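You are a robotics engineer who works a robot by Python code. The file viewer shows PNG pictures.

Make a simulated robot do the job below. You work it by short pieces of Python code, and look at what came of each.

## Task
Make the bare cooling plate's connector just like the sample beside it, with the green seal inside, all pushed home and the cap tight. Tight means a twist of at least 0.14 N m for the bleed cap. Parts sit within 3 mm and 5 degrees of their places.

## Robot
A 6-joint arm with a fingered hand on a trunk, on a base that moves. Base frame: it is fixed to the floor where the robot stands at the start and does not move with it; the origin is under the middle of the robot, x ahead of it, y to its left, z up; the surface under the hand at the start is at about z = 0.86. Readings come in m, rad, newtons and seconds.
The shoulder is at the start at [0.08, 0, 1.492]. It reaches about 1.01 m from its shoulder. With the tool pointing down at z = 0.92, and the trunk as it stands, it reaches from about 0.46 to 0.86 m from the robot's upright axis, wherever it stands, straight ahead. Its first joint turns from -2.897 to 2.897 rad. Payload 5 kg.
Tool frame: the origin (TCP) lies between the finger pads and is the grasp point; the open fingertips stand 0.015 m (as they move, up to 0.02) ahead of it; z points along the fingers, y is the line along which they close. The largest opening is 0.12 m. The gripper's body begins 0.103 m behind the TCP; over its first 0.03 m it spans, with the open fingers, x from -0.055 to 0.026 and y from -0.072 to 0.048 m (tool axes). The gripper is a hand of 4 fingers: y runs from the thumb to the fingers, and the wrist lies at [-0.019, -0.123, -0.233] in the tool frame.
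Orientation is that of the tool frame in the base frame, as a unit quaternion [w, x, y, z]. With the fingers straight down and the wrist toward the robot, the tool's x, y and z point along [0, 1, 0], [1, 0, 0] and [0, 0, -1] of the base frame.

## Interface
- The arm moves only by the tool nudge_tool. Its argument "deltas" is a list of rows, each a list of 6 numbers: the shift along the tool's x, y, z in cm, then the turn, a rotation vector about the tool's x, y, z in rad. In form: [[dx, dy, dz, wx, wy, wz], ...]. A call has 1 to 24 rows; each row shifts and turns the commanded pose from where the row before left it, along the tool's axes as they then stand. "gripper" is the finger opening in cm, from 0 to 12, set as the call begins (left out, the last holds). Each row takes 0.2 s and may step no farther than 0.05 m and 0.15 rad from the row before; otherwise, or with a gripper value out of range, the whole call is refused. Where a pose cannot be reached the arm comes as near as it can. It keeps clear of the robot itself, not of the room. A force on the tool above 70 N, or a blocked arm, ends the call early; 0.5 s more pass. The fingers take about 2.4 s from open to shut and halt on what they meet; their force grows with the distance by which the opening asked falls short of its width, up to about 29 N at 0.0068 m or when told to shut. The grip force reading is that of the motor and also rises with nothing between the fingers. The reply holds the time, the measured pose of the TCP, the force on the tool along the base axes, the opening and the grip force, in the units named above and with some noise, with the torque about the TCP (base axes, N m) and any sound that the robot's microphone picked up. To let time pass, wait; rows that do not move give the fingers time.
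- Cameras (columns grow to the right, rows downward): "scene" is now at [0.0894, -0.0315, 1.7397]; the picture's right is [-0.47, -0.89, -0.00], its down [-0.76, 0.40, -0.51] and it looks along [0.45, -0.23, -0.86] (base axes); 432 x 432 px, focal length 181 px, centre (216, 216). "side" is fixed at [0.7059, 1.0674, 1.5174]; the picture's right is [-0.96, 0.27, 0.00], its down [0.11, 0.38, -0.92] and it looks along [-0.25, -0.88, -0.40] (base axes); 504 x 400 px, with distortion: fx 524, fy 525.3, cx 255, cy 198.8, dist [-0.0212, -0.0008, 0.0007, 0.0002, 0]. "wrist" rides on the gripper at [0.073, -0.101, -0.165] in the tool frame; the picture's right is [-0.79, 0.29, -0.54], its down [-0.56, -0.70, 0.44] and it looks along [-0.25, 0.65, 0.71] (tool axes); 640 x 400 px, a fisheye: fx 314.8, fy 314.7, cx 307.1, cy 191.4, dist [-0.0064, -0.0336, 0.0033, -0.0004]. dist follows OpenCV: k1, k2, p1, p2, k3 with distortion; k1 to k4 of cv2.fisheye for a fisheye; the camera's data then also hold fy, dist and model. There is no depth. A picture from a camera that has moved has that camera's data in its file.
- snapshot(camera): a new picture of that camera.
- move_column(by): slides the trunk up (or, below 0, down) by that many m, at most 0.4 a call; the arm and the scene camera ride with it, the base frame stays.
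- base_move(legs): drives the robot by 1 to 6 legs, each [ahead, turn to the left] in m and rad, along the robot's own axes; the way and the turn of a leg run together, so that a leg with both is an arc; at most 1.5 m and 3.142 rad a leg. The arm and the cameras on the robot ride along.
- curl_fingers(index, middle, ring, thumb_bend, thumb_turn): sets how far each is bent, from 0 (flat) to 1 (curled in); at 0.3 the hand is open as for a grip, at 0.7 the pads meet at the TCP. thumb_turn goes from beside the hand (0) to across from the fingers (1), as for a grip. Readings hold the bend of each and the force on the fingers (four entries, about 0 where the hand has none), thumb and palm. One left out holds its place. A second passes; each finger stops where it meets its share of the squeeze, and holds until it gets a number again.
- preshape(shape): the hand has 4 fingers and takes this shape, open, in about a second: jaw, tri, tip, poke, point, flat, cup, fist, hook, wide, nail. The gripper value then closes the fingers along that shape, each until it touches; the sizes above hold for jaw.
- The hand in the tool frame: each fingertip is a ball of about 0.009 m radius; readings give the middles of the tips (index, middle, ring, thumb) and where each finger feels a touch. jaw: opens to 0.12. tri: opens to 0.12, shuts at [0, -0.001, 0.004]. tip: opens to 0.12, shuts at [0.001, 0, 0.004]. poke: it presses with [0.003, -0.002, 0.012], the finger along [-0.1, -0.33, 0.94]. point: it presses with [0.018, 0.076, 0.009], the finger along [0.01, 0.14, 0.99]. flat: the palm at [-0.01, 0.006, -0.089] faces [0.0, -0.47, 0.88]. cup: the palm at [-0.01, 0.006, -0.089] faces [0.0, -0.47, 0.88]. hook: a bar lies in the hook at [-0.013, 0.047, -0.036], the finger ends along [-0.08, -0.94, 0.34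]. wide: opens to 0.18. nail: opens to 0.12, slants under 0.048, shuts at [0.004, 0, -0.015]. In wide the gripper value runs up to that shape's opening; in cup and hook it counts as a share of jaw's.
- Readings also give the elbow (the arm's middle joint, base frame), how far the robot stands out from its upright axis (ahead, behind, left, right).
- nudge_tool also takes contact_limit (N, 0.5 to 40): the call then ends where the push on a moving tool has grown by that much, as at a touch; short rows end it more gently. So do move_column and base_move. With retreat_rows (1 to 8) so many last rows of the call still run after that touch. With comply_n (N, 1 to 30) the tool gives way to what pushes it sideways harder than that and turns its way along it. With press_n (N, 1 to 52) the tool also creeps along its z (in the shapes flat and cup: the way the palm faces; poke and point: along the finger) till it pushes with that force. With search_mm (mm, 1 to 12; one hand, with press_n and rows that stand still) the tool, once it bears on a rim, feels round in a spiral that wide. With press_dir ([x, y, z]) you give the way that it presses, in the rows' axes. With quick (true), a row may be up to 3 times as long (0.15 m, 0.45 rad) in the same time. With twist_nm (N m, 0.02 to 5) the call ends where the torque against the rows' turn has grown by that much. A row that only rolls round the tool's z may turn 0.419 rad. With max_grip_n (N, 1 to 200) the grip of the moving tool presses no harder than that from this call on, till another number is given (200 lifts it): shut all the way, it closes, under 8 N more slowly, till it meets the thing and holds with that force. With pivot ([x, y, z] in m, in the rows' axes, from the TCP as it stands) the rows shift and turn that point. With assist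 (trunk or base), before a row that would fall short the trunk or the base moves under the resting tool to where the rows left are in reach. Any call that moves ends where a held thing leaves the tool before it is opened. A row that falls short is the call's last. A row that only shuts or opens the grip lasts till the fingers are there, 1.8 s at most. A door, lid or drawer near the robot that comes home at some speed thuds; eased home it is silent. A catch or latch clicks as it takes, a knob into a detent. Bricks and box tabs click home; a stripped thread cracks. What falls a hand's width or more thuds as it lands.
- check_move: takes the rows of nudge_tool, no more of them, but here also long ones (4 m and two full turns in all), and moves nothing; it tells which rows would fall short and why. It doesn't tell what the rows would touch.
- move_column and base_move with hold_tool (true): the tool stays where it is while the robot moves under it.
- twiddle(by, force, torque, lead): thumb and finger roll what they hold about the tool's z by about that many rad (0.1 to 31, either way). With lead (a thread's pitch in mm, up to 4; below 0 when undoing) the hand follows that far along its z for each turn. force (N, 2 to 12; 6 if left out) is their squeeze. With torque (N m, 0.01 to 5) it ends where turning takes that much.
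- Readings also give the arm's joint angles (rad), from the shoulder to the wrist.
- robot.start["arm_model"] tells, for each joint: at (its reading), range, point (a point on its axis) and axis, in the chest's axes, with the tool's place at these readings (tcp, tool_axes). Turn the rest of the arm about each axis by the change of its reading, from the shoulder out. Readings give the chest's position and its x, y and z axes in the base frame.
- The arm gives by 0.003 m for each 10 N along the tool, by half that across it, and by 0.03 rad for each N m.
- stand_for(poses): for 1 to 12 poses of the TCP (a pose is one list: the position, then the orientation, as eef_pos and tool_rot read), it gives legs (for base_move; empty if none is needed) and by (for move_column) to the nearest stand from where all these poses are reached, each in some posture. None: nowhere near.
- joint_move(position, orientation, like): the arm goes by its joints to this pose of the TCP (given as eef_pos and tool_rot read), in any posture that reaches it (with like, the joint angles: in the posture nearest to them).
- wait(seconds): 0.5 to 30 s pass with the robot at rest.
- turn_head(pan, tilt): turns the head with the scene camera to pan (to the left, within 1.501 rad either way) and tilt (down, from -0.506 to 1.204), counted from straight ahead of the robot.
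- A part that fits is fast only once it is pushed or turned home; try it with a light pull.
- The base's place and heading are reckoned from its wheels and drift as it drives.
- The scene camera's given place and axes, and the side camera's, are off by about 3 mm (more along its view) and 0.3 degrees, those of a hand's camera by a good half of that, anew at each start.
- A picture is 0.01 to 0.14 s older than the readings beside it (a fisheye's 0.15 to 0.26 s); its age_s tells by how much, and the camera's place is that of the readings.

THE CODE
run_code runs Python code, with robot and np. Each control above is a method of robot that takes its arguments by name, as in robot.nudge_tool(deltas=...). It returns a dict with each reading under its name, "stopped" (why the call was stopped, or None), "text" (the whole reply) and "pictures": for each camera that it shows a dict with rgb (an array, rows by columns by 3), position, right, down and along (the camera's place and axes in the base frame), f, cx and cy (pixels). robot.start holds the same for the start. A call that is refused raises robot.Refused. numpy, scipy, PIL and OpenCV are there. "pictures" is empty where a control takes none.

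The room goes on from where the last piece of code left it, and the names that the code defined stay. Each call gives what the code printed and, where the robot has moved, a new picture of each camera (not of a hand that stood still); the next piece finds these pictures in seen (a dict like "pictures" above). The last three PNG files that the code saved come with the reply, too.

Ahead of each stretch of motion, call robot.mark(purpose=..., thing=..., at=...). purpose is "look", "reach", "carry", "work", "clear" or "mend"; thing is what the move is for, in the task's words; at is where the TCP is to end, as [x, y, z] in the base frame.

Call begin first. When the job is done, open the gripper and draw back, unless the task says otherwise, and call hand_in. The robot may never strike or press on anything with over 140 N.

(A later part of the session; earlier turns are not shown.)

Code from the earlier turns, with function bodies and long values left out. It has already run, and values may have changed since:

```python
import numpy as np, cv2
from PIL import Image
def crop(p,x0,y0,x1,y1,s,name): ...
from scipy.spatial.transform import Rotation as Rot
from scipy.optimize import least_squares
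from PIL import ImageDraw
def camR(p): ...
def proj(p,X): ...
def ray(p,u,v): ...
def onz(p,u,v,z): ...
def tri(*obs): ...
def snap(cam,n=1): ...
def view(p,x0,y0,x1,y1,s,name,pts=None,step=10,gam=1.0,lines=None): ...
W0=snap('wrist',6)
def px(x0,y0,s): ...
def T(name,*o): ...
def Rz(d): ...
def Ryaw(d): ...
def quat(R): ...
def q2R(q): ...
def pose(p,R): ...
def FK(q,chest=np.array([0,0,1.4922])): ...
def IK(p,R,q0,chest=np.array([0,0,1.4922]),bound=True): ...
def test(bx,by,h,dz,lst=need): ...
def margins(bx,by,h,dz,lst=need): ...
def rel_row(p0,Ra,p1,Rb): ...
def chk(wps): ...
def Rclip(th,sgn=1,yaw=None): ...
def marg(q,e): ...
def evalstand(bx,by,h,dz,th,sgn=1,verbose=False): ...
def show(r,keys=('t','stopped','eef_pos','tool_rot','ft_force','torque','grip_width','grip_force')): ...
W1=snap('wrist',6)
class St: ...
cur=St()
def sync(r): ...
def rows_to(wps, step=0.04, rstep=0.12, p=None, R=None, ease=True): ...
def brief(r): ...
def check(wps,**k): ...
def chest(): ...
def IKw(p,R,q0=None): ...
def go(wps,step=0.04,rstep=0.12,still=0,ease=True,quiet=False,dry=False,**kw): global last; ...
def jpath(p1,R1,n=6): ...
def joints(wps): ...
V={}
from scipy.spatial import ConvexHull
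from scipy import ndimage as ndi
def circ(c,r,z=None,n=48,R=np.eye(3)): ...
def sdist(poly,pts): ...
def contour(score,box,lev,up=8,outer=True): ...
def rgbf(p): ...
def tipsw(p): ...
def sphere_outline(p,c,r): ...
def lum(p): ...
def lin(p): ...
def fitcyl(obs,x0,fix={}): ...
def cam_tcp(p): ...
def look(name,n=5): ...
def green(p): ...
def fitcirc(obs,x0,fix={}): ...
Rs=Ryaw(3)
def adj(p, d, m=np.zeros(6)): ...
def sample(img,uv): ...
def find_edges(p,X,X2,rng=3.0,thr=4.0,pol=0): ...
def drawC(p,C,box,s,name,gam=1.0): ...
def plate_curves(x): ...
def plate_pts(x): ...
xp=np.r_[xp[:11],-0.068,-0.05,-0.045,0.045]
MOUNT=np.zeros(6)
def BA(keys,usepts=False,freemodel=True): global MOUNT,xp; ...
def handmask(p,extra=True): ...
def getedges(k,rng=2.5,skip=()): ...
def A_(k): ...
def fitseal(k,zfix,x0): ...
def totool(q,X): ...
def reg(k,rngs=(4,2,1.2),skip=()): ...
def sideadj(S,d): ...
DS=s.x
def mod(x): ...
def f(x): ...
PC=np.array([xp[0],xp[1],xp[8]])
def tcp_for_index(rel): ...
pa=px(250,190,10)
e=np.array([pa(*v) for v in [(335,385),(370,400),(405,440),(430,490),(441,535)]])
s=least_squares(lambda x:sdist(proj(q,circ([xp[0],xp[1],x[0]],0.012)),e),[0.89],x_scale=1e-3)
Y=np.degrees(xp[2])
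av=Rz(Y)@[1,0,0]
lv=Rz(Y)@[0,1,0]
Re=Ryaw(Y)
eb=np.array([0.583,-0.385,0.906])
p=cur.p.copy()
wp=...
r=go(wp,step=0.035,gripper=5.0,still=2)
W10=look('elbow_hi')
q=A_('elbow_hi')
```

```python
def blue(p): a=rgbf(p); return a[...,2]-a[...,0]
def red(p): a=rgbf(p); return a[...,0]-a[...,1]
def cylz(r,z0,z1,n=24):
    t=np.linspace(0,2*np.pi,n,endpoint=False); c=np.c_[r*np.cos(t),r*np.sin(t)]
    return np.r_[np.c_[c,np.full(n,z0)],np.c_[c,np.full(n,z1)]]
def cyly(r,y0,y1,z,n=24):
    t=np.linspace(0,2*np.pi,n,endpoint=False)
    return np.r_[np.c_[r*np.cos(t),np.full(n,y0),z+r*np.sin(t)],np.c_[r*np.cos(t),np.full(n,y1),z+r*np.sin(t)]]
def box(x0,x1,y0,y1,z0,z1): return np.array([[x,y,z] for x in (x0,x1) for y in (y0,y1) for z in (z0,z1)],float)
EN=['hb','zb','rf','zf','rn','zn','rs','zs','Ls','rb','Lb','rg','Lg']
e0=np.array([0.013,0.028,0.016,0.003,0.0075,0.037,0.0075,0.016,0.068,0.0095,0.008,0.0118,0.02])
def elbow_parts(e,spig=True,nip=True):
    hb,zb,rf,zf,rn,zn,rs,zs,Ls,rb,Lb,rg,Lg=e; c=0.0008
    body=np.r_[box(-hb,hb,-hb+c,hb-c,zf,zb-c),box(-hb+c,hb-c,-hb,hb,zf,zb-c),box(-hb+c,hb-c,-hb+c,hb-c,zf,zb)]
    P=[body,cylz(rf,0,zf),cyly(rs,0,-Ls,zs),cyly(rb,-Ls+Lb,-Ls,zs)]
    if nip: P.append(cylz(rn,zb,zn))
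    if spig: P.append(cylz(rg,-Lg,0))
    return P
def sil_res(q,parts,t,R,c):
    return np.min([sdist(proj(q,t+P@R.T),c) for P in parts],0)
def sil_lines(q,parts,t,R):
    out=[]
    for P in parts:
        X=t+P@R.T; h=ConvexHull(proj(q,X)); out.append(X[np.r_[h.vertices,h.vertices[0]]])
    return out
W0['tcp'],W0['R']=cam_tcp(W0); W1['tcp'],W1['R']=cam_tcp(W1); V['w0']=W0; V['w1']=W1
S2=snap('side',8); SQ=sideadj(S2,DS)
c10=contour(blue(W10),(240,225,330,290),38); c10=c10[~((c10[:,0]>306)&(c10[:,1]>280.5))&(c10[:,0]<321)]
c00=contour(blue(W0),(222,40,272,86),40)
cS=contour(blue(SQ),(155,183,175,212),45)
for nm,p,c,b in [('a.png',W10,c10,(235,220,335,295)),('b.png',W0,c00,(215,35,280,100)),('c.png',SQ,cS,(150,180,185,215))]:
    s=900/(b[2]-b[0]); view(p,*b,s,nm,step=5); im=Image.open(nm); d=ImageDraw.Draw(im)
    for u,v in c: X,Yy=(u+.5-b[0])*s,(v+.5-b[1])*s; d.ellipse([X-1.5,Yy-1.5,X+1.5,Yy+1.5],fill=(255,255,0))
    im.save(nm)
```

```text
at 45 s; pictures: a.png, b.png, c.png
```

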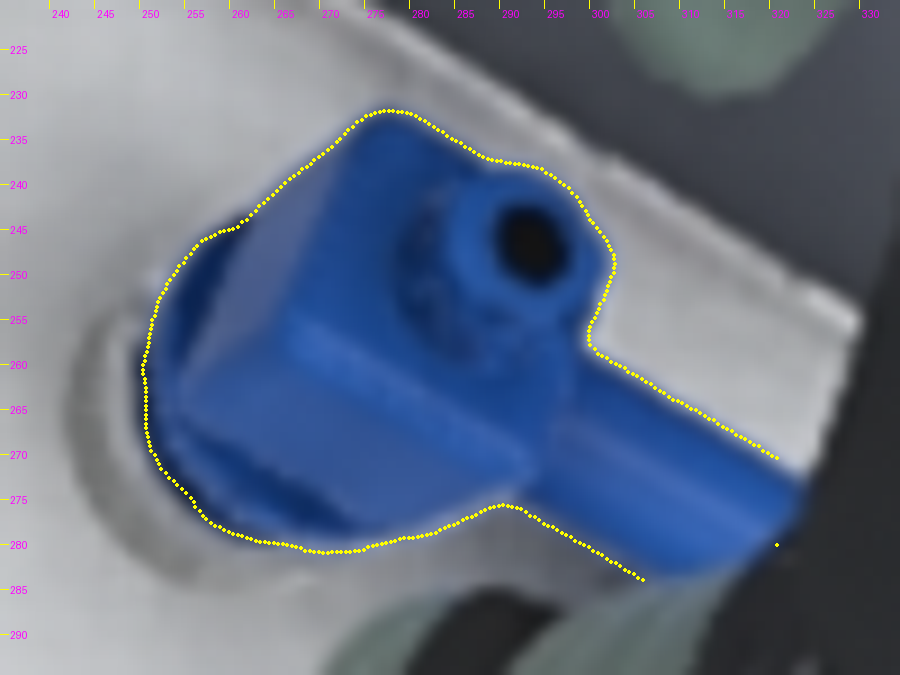

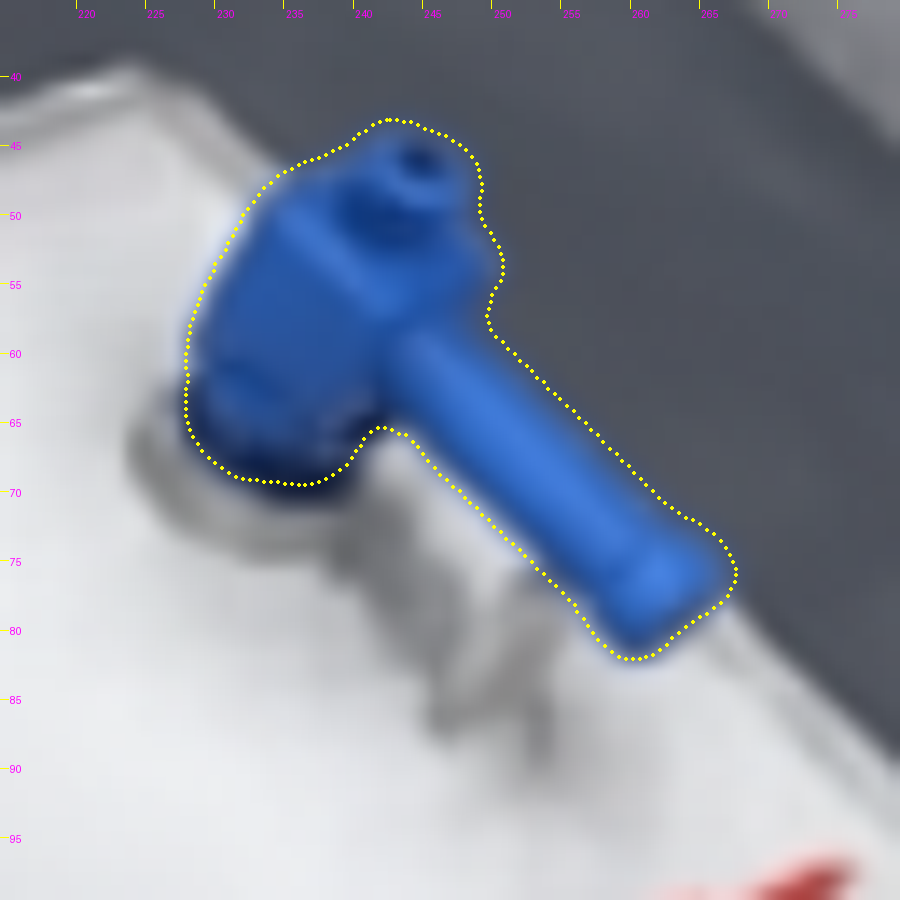

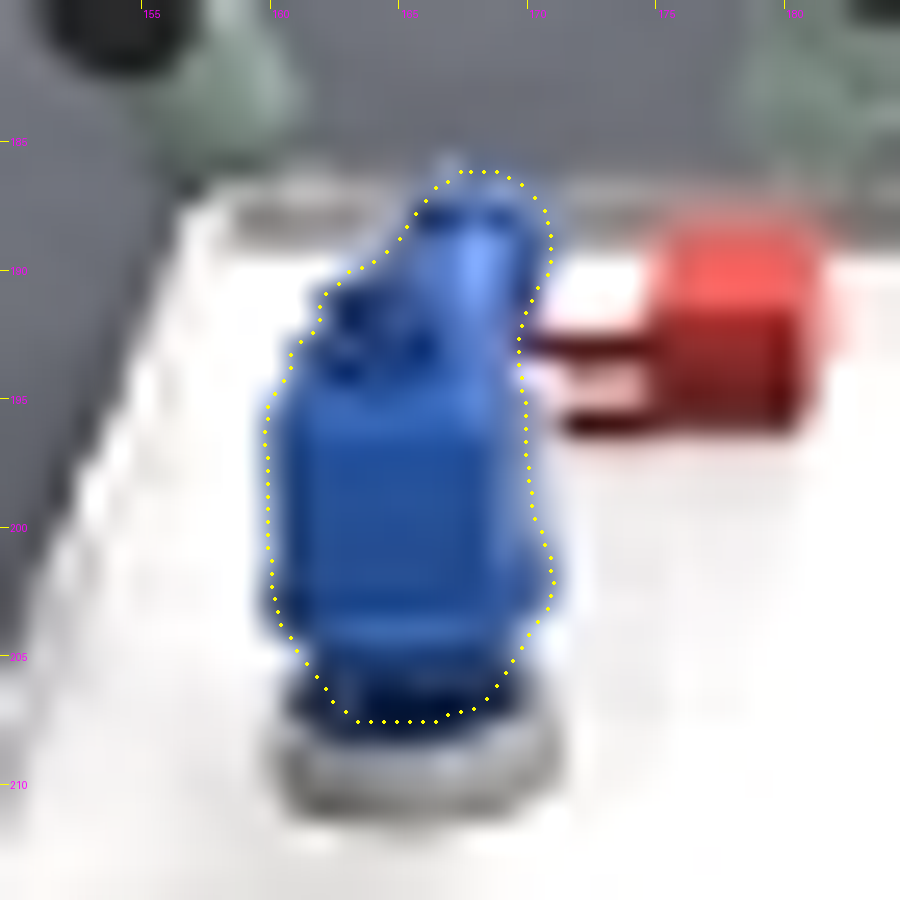

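```python
c10=c10[c10[:,0]<320]; c00=c00[~((c00[:,1]>66)&(c00[:,0]<242))]; cS=cS[cS[:,1]<206]
q10=A_('elbow_hi')
def fe(z):
    t=z[:3]; R=Rz(np.degrees(z[3])); e=z[4:17]; P=elbow_parts(e); out=[]
    out.append((sil_res(q10,P,t,R,c10)-0.35)/0.3)
    q0_=adj(W0,np.r_[z[17:20],0,0,z[20]],MOUNT); out.append((sil_res(q0_,P,t,R,c00)-0.45)/0.3)
    qs=sideadj(SQ,np.r_[z[21:24],0,0,0]); out.append((sil_res(qs,P,t,R,cS)-0.3)/0.3)
    o=np.concatenate(out); o=np.sign(o)*np.sqrt(np.log1p(o**2))
    return np.r_[o,(e-e0)/0.003,z[17:19]/0.01,z[19]/0.0008,z[20]/0.004,z[21:24]/0.0015]
z0=np.r_[0.583,-0.386,0.887,np.radians(Y),e0,0.005,0,0,0,0,0,0]
s=least_squares(fe,z0,x_scale=1e-3,max_nfev=40); ze=s.x
E=ze[4:17]; print('pose',ze[:3],np.degrees(ze[3]),dict(zip(EN,np.round(E*1000,1))),ze[17:])
t=ze[:3]; R=Rz(np.degrees(ze[3])); P=elbow_parts(E)
print('tool',totool(q10,t))
view(q10,235,220,335,295,9,'a.png',lines=sil_lines(q10,P,t,R),gam=0.7)
qq=adj(W0,np.r_[ze[17:20],0,0,ze[20]],MOUNT); view(qq,215,35,280,100,14,'b.png',lines=sil_lines(qq,P,t,R),gam=0.7)
qq=sideadj(SQ,np.r_[ze[21:24],0,0,0]); view(qq,150,180,185,215,25,'c.png',lines=sil_lines(qq,P,t,R))
```

```text
pose [ 0.5773 -0.3835  0.8847] -14.763967270593861 {'hb': np.float64(12.6), 'zb': np.float64(30.5), 'rf': np.float64(16.3), 'zf': np.float64(6.1), 'rn': np.float64(8.5), 'zn': np.float64(39.7), 'rs': np.float64(7.9), 'zs': np.float64(16.9), 'Ls': np.float64(67.3), 'rb': np.float64(9.3), 'Lb': np.float64(8.4), 'rg': np.float64(11.6), 'Lg': np.float64(11.8)} [ 0.0003  0.0037 -0.0006  0.0014 -0.004   0.0006  0.001 ]
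tool [-0.0009  0.0143  0.0661]
at 45 s; pictures: a.png, b.png, c.png
```

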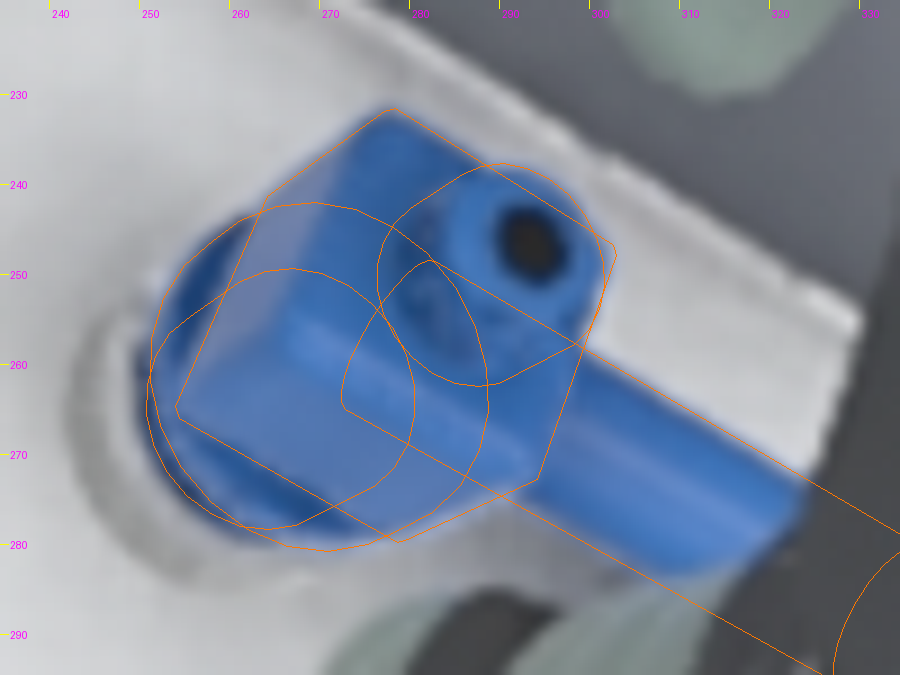

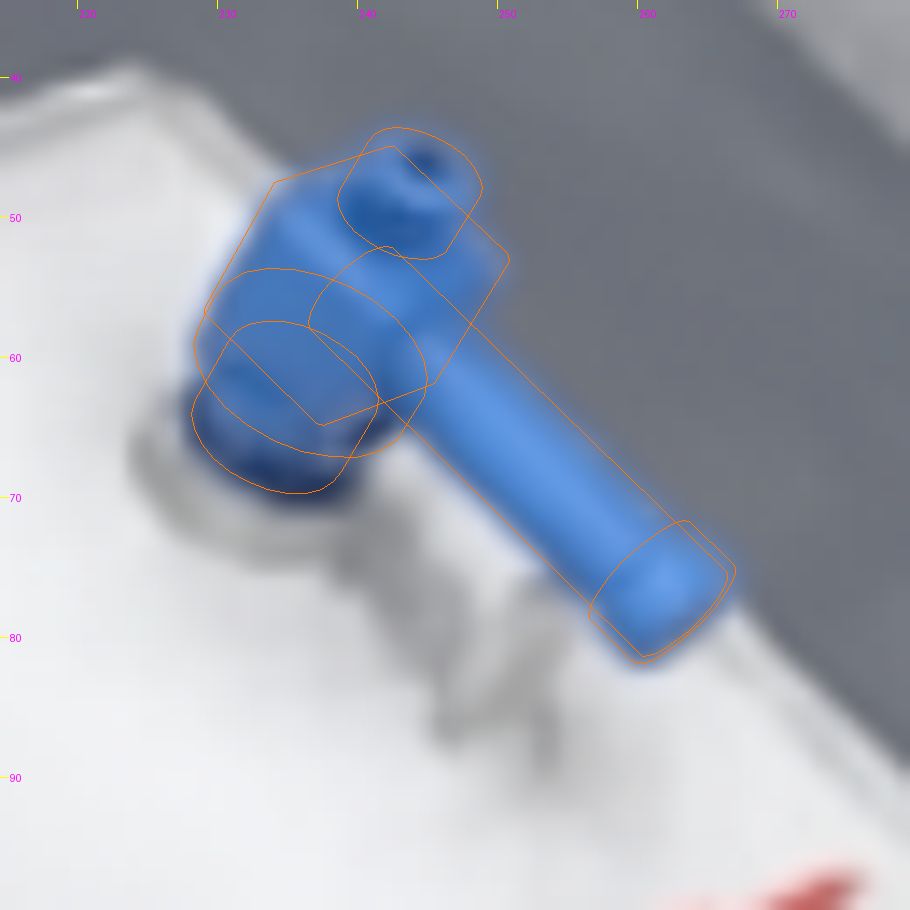

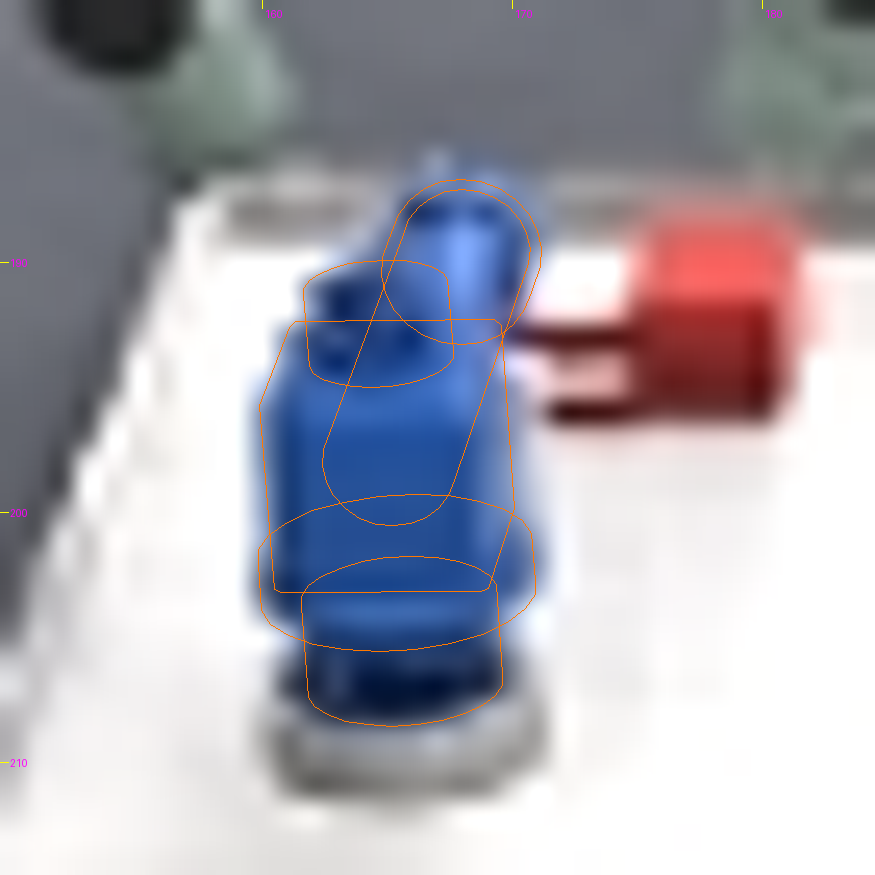

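```python
Re=Ryaw(-15.0)
off=cur.p-q10['tcp']; print(off)
g=np.array([ze[0],ze[1],0.9068])-Re@np.array([0.0033,-0.0003,0])+off
robot.mark(purpose='reach',thing='blue elbow',at=g.tolist())
r=go([(g+[0,0,0.03],Re),(g,Re)],step=0.012,gripper=4.0,still=1)
W11=look('elbow_lo'); q=A_('elbow_lo'); print(totool(q,ze[:3]),q['tcp'])
view(q,235,200,355,310,8,'a.png',lines=sil_lines(q,P,ze[:3],Rz(np.degrees(ze[3]))),gam=0.7)
S=snap('side',6); view(S,145,170,195,220,18,'b.png',step=5)
```

```text
[ 0.0019 -0.0012  0.0012]
rows 7 err mm [ 1.   0.7 -1. ] rot [0.004 0.005 0.001]
t: 46.5 | eef_pos: [0.5796, -0.3873, 0.907] | tool_rot: [-0.003, 0.793, 0.609, -0.001] | ft_force: [0.1, 0.2, 0.7] | torque: [0.03, 0.03, 0.0] | grip_width: 0.038 | grip_force: 0.0 | shape: tip | bend: [0.56, 0.93, 0.95, 0.58, 1.0] | finger forces: [0.0, 0.0, 0.0, 0.1, 0.0, 0.1] | fingertips: [[0.0008, 0.0289, 0.0059], [-0.0119, -0.0039, -0.0558], [-0.0324, -0.0077, -0.0647], [0.0001, -0.0296, 0.0041]] | joint angles: [0.4, 0.515, 0.0, 1.389, 0.082, -1.267, -0.126] | joints allow a turn about the tool's z of: [1.745, -1.222]
[ 0.0028 -0.0019  0.0232] [ 0.5784 -0.3868  0.9079]
at 47 s; pictures: scene, wrist, side, a.png, b.png
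```

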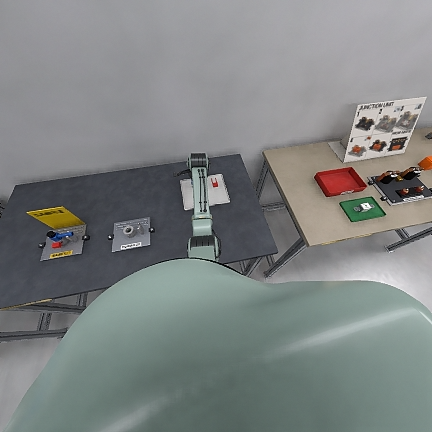

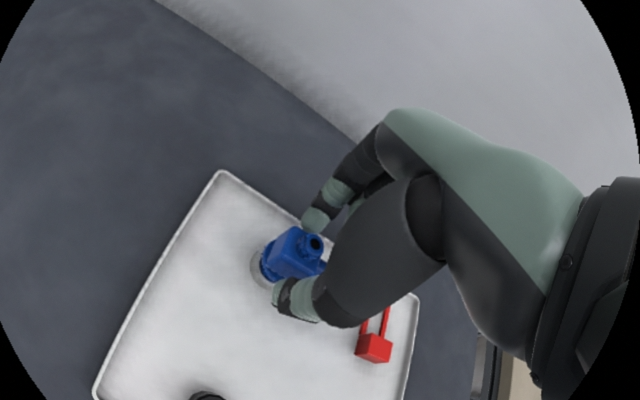

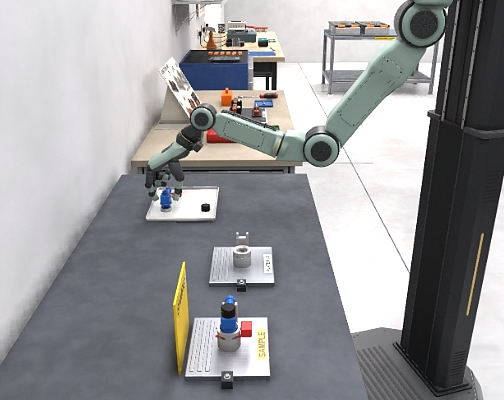

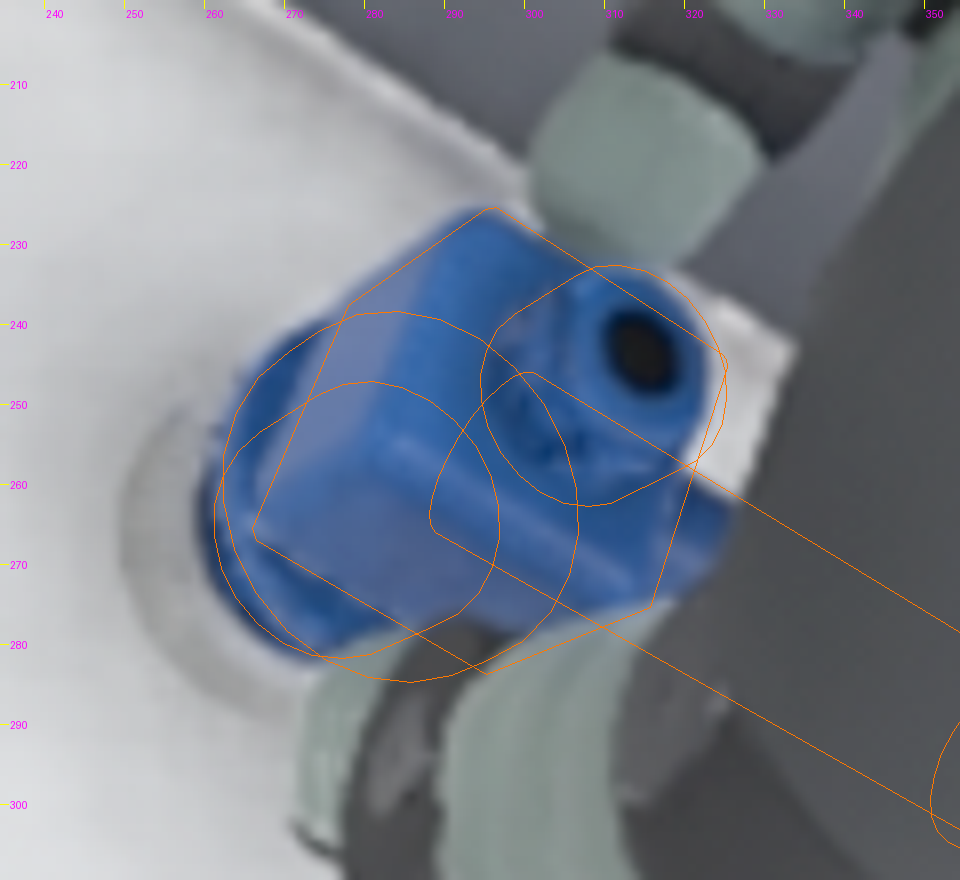

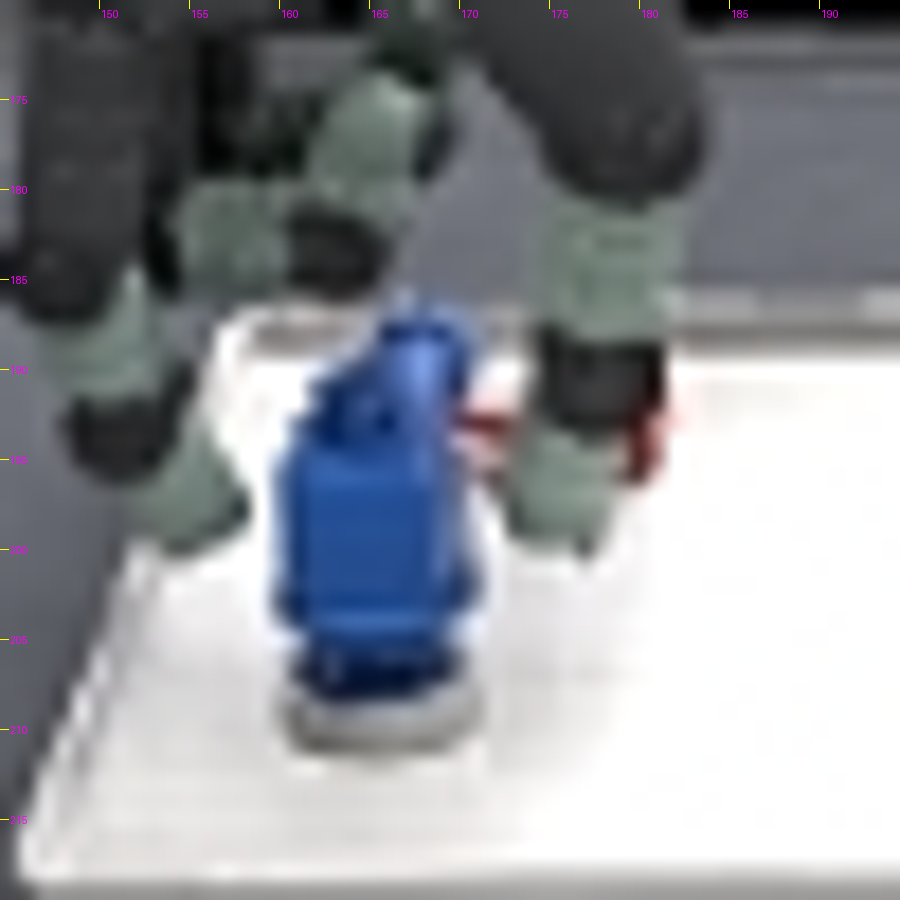

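```python
r=go([(cur.p-0.0004*av,Re)],gripper=0,max_grip_n=24,still=6)
W12=look('elbow_grip'); q=A_('elbow_grip'); print(totool(q,ze[:3]),q['tcp'])
view(q,235,200,355,310,8,'a.png',lines=sil_lines(q,P,ze[:3],Rz(np.degrees(ze[3]))),gam=0.7)
S=snap('side',6); view(S,145,170,195,220,18,'b.png',step=5)
```

```text
rows 7 err mm [ 1.5  0.5 -0.6] rot [0.003 0.002 0.001]
t: 48.9 | eef_pos: [0.5798, -0.3874, 0.9074] | tool_rot: [-0.002, 0.793, 0.609, 0.0] | ft_force: [0.1, 0.2, -0.2] | mean force: [-0.15, 0.23, -0.18] | torque: [0.0, -0.03, 0.02] | grip_width: 0.0236 | grip_force: 24.0 | shape: tip | bend: [0.62, 1.0, 1.0, 0.62, 1.0] | finger forces: [22.7, 0.0, 0.0, 0.1, 22.7, 0.1] | fingertips: [[0.0007, 0.0202, 0.0036], [-0.0118, -0.0025, -0.0684], [-0.0326, -0.0062, -0.0783], [0.0005, -0.0199, 0.0034]] | touch: [[0.001, 0.015, 0.004], -, -, [0.0009, -0.013, 0.0032]] | joint angles: [0.4, 0.513, 0.0, 1.391, 0.08, -1.267, -0.126] | joints allow a turn about the tool's z of: [1.745, -1.222]
[ 0.003  -0.0021  0.0236] [ 0.5785 -0.387   0.9083]
at 49 s; pictures: scene, wrist, side, a.png, b.png
```

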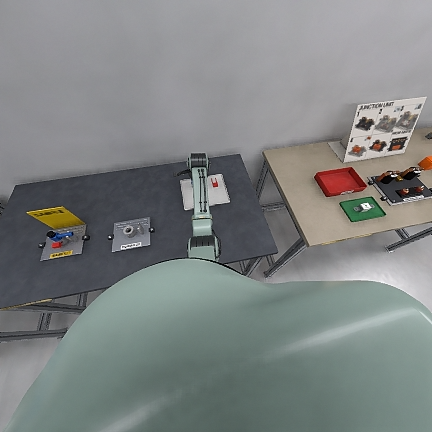

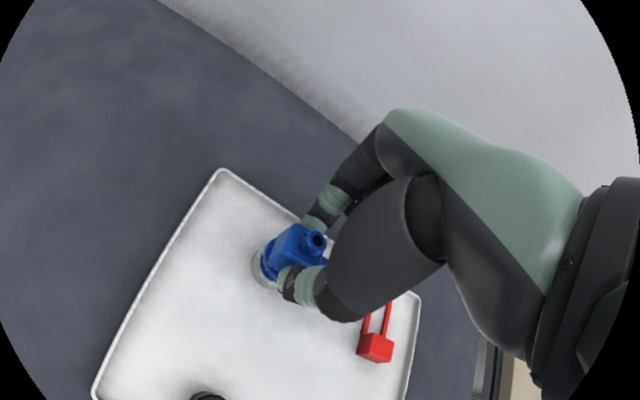

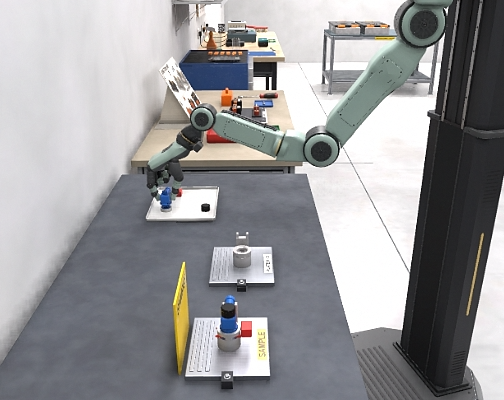

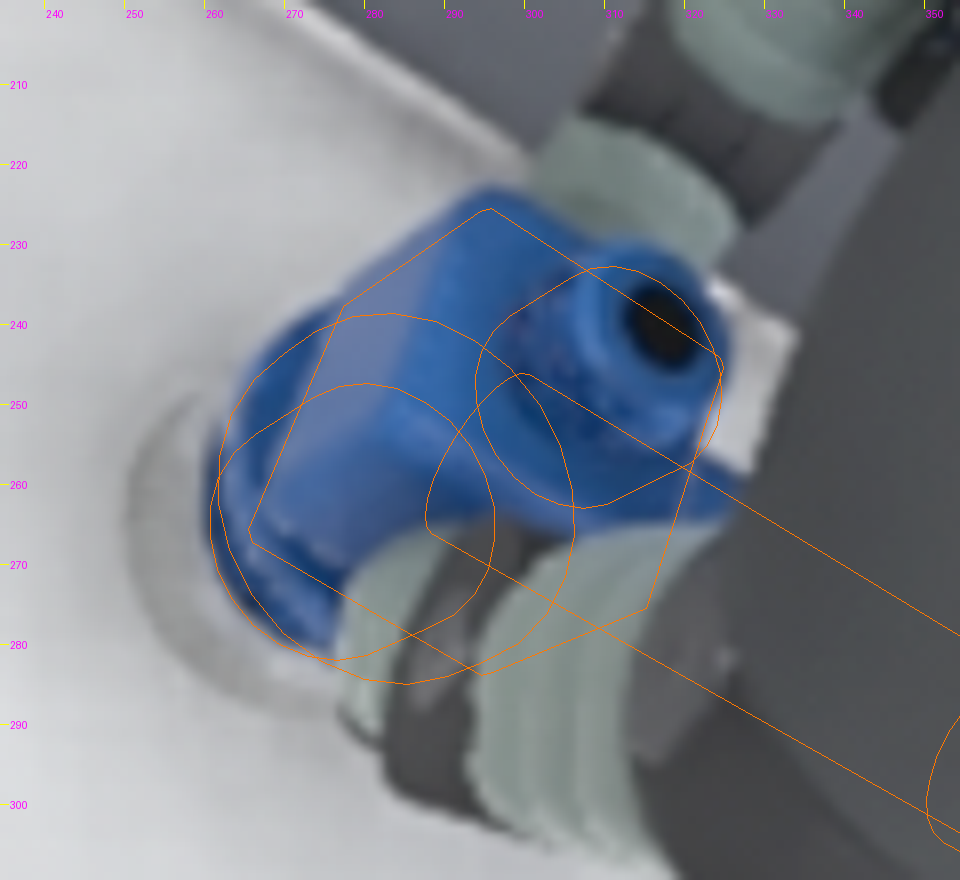

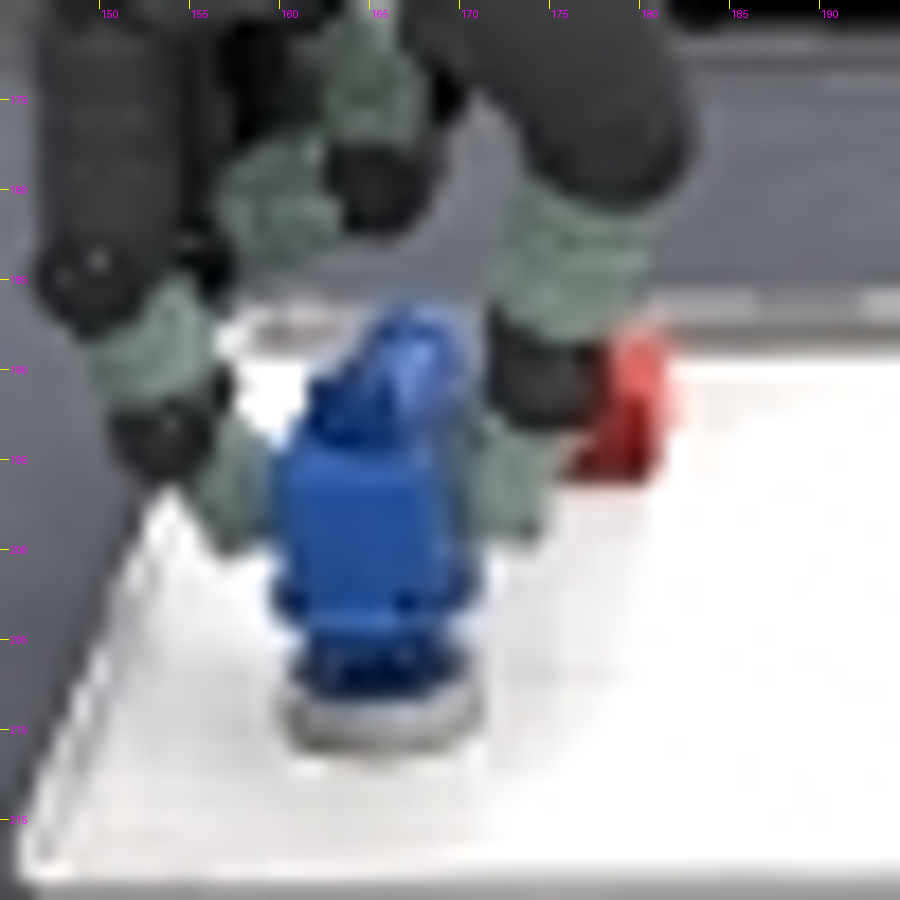

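```python
Rp=Ryaw(Y-0.2)
g=np.array([xp[0],xp[1],0.963])-Rp@np.array([0.0028,0.0,0])+np.array([0.0005,-0.0005,0])
robot.mark(purpose='carry',thing='blue elbow',at=[float(g[0]),float(g[1]),0.932])
p=cur.p.copy()
r=go([(p+[0,0,0.022],Re)],step=0.008,contact_limit=15)
p=cur.p.copy()
r=go([(p+[0,0,0.02],Re),(p+[-0.006,0.03,0.045],Re),(p+[-0.03,0.11,0.057],Re),(g-0.03*lv+0.012*av+[0,0,0.02],Rp),(g,Rp)],step=0.03,still=2)
look('elbow_port'); q=reg('elbow_port')
view(q,225,205,345,325,8,'a.png',lines=[circ(PC,0.022),circ(PC,0.0142)],gam=0.7)
S=snap('side',8); view(S,215,205,270,272,15,'b.png',step=5)
```

```text
rows 4 err mm [ 0.2 -0.2  0.5] rot [ 0.002  0.001 -0.002]
t: 50.3 | eef_pos: [0.5785, -0.3881, 0.9305] | tool_rot: [-0.001, 0.794, 0.608, 0.0] | ft_force: [0.9, -0.1, -0.1] | torque: [0.01, -0.03, -0.01] | grip_width: 0.0235 | grip_force: 23.6 | shape: tip | bend: [0.62, 1.0, 1.0, 0.62, 1.0] | finger forces: [22.0, 0.1, 0.0, 0.1, 22.1, 0.1] | fingertips: [[0.0007, 0.0202, 0.0036], [-0.0111, -0.0021, -0.0697], [-0.0333, -0.0056, -0.0777], [0.0014, -0.0199, 0.0031]] | touch: [[0.0009, 0.0152, 0.0036], -, -, [0.0015, -0.0129, 0.0035]] | joint angles: [0.401, 0.525, 0.0, 1.438, 0.08, -1.325, -0.122] | joints allow a turn about the tool's z of: [1.745, -1.396]
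rows 18 err mm [ 0.3 -0.2  2. ] rot [0.004 0.005 0.005]
t: 53.9 | eef_pos: [0.4441, -0.0054, 0.965] | tool_rot: [-0.003, 0.796, 0.605, -0.001] | ft_force: [0.4, 0.5, 0.0] | mean force: [0.4, 0.26, -0.54] | torque: [0.02, -0.06, -0.01] | grip_width: 0.0235 | grip_force: 23.8 | shape: tip | bend: [0.62, 1.0, 1.0, 0.62, 1.0] | finger forces: [22.0, 0.1, 0.0, 0.1, 21.9, 0.0] | fingertips: [[0.0007, 0.0202, 0.0036], [-0.0111, -0.0021, -0.0697], [-0.033, -0.0044, -0.0782], [0.0014, -0.0199, 0.0031]] | touch: [[0.001, 0.0148, 0.0048], -, -, [0.0009, -0.0126, 0.0024]] | joint angles: [-0.396, 0.243, 0.0, 2.0, -0.387, -1.707, 0.52] | joints allow a turn about the tool's z of: [0.698, -1.92]
elbow_port corr [ 0.0004  0.0006 -0.0017 -0.0015  0.0008 -0.001 ] res 0.44 tcp [ 0.4444 -0.0044  0.9634]
at 54 s; pictures: scene, wrist, side, a.png, b.png
```

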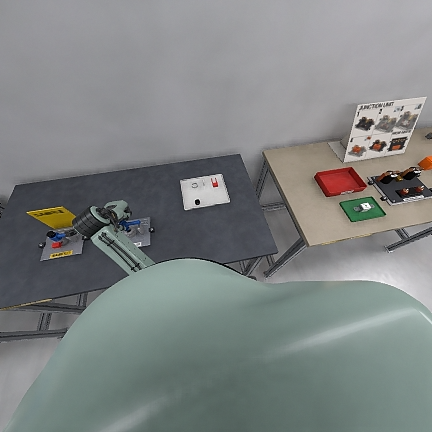

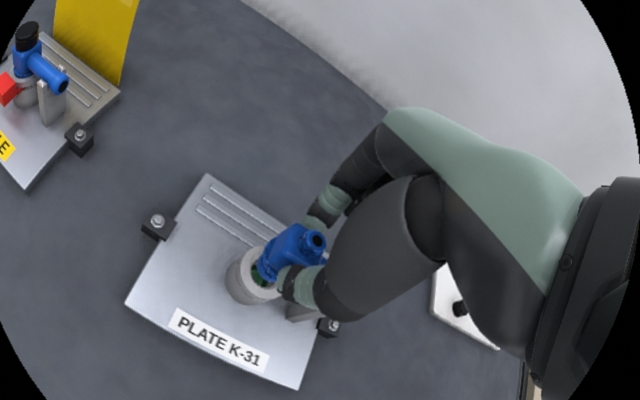

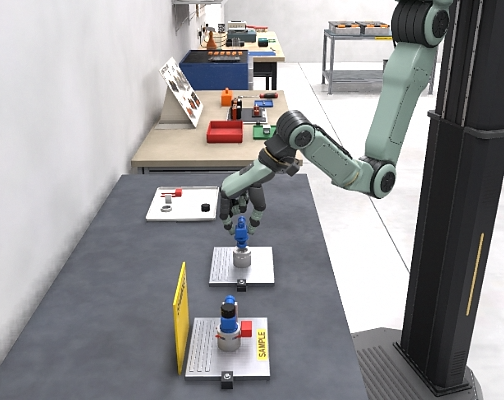

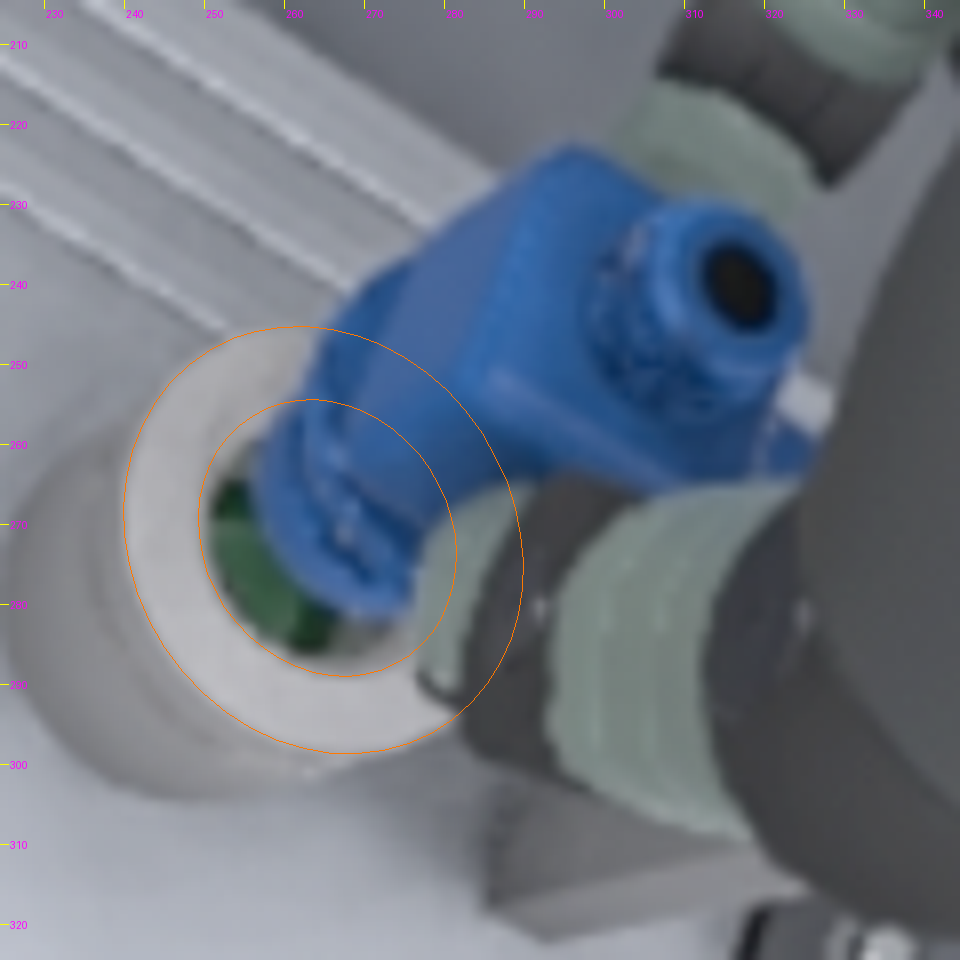

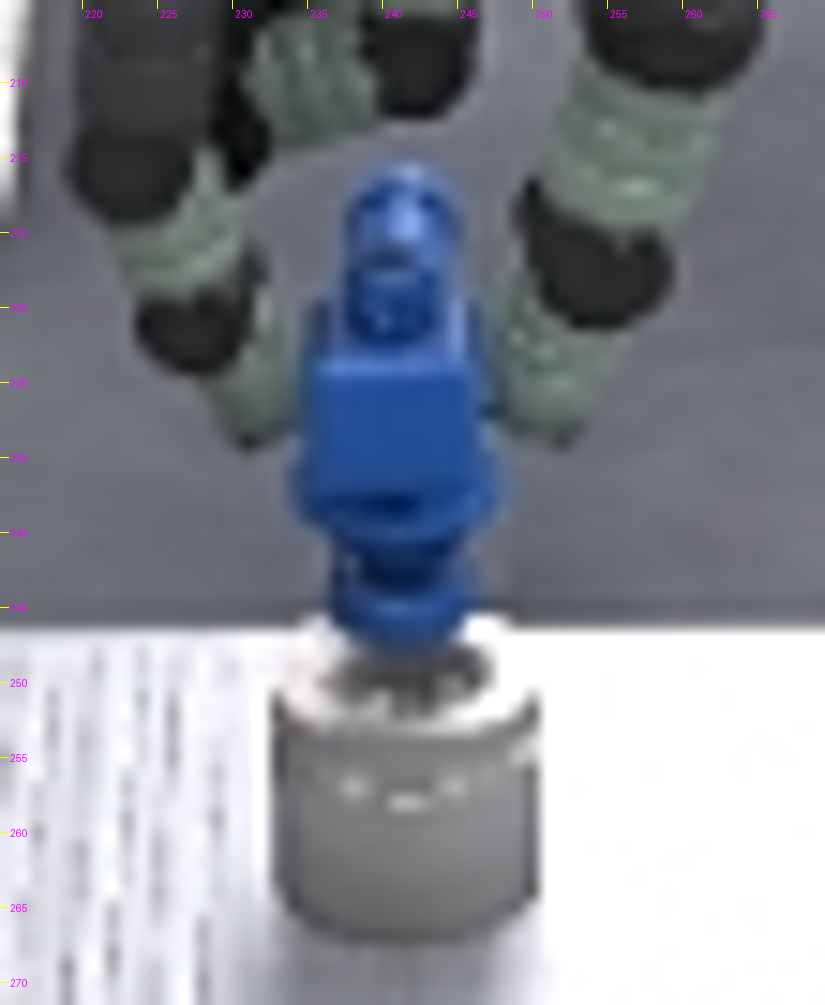

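```python
SQ=sideadj(S,DS); q=A_('elbow_port')
def dark_centre(p,box):
    x0,y0,x1,y1=box; b=rgbf(p)[y0:y1,x0:x1,2]; m=np.clip(75-b,0,40); lab,n=ndi.label(m>0); k=np.argmax(ndi.sum(m,lab,range(1,n+1)))+1
    cy,cx=ndi.center_of_mass(m*(lab==k)); return np.array([x0+cx,y0+cy])
h13=dark_centre(q,(308,230,326,250)); h10=dark_centre(W10,(286,239,301,254)); h11=dark_centre(W11,(306,234,323,253)); print(h13,h10,h11)
c13=contour(blue(q),(248,215,332,290),42); c13=c13[~((c13[:,0]>275)&(c13[:,1]>261))&(c13[:,0]<326)&~((c13[:,0]>320)&(c13[:,1]>250))]
c11=contour(blue(W11),(252,218,330,290),42); c11=c11[~((c11[:,0]>276)&(c11[:,1]>263))&(c11[:,0]<324)&~((c11[:,0]<262))]
cS2=contour(blue(SQ),(230,212,252,251),48); cS2=cS2[~((cS2[:,1]>240)&(cS2[:,1]<243))]
q11=A_('elbow_lo')
def elbow_parts(e,spig=True,nip=True):
    hb,zb,rf,zf,rn,zn,rs,zs,Ls,rb,Lb,rg,Lg=e; c=0.0012
    body=np.r_[box(-hb,hb,-hb+c,hb-c,zf,zb-c),box(-hb+c,hb-c,-hb,hb,zf,zb-c),box(-hb+c,hb-c,-hb+c,hb-c,zf,zb)]
    P=[body,cylz(rf,0,zf),cyly(rs,0,-Ls,zs),cyly(rb,-Ls+Lb,-Ls,zs)]
    if nip: P.append(cylz(rn,zb,zn))
    if spig: P.append(np.r_[cylz(rg,-Lg+0.002,0),cylz(rg-0.002,-Lg,0)])
    return P
e1=np.array([0.013,0.029,0.0165,0.004,0.008,0.04,0.008,0.016,0.067,0.0095,0.008,0.012,0.021])
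def fe2(z):
    e=z[:13]; P=elbow_parts(e); out=[]
    t=z[13:16]; R=Rot.from_rotvec(z[16:19]).as_matrix()@Rz(Y); top=np.array([0,0,e[5]])
    out+=[(sil_res(q,P,t,R,c13)-0.2)/0.3,(sil_res(SQ,P,t,R,cS2)-0.3)/0.25]; pts=[(proj(q,t+R@top)[0]-h13)/0.2]
    t2=z[19:22]; R2=Rz(np.degrees(z[22]))
    qa=adj(W10,np.r_[z[23:26],0,0,0],MOUNT); qb=adj(W11,np.r_[z[26:29],0,0,0],MOUNT)
    out+=[(sil_res(qa,P,t2,R2,c10[c10[:,0]>253])-0.2)/0.3,(sil_res(qb,P,t2,R2,c11)-0.2)/0.3]; pts+=[(proj(qa,t2+top)[0]-h10)/0.2,(proj(qb,t2+top)[0]-h11)/0.2]
    q0_=adj(W0,np.r_[z[29:32],0,0,0],MOUNT); out.append((sil_res(q0_,P,t2,R2,c00[c00[:,1]<(62+(c00[:,0]>241)*30)])-0.4)/0.4)
    o=np.concatenate(out); o=np.sign(o)*np.sqrt(np.log1p(o**2))
    return np.r_[o,np.concatenate(pts),(e-e1)/0.002,z[16:19]/0.05,z[23:29]/0.0008,z[29:31]/0.01,z[31]/0.001,(t2[2]-e[12]-0.865)/0.001]
z0=np.r_[e1,xp[0],xp[1],0.94,0,0,0,ze[:4],np.zeros(6),0.0003,0.0037,0]
s=least_squares(fe2,z0,x_scale=1e-3,max_nfev=40); z2=s.x; E=z2[:13]; P=elbow_parts(E)
t=z2[13:16]; R=Rot.from_rotvec(z2[16:19]).as_matrix()@Rz(Y)
print(dict(zip(EN,np.round(E*1000,1).tolist()))); print('t',t,'tool',totool(q,t),'rot(a,l,z) deg',np.degrees(Rz(-Y)@z2[16:19]),'tray',z2[19:22],np.degrees(z2[22]),z2[23:])
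bot=t+R@[0,0,-E[12]]; print('bottom rel port (a,l,z)',Rz(-Y)@(bot-PC),'flange',Rz(-Y)@(t-PC))
view(q,235,205,345,305,9,'a.png',lines=sil_lines(q,P,t,R),gam=0.7); view(SQ,220,208,262,258,20,'b.png',lines=sil_lines(SQ,P,t,R))
view(q,0,10,90,135,9,'c.png',gam=0.8)
```

```text
[317.1046 240.3624] [293.6235 246.6801] [314.9218 243.6156]
{'hb': 12.9, 'zb': 29.8, 'rf': 16.8, 'zf': 6.3, 'rn': 7.1, 'zn': 40.8, 'rs': 8.0, 'zs': 15.9, 'Ls': 68.4, 'rb': 9.4, 'Lb': 8.5, 'rg': 11.3, 'Lg': 19.3}
t [0.4441 0.0004 0.9416] tool [ 0.0046 -0.0015  0.0218] rot(a,l,z) deg [1.5476 3.4325 0.4606] tray [ 0.579  -0.3847  0.883 ] -15.114175902841167 [ 0.0008 -0.0002 -0.0009 -0.0007  0.0002  0.0019 -0.0028  0.002  -0.0002]
bottom rel port (a,l,z) [-0.0017  0.0029  0.0122] flange [-0.0006  0.0024  0.0314]
at 54 s; pictures: a.png, b.png, c.png
```

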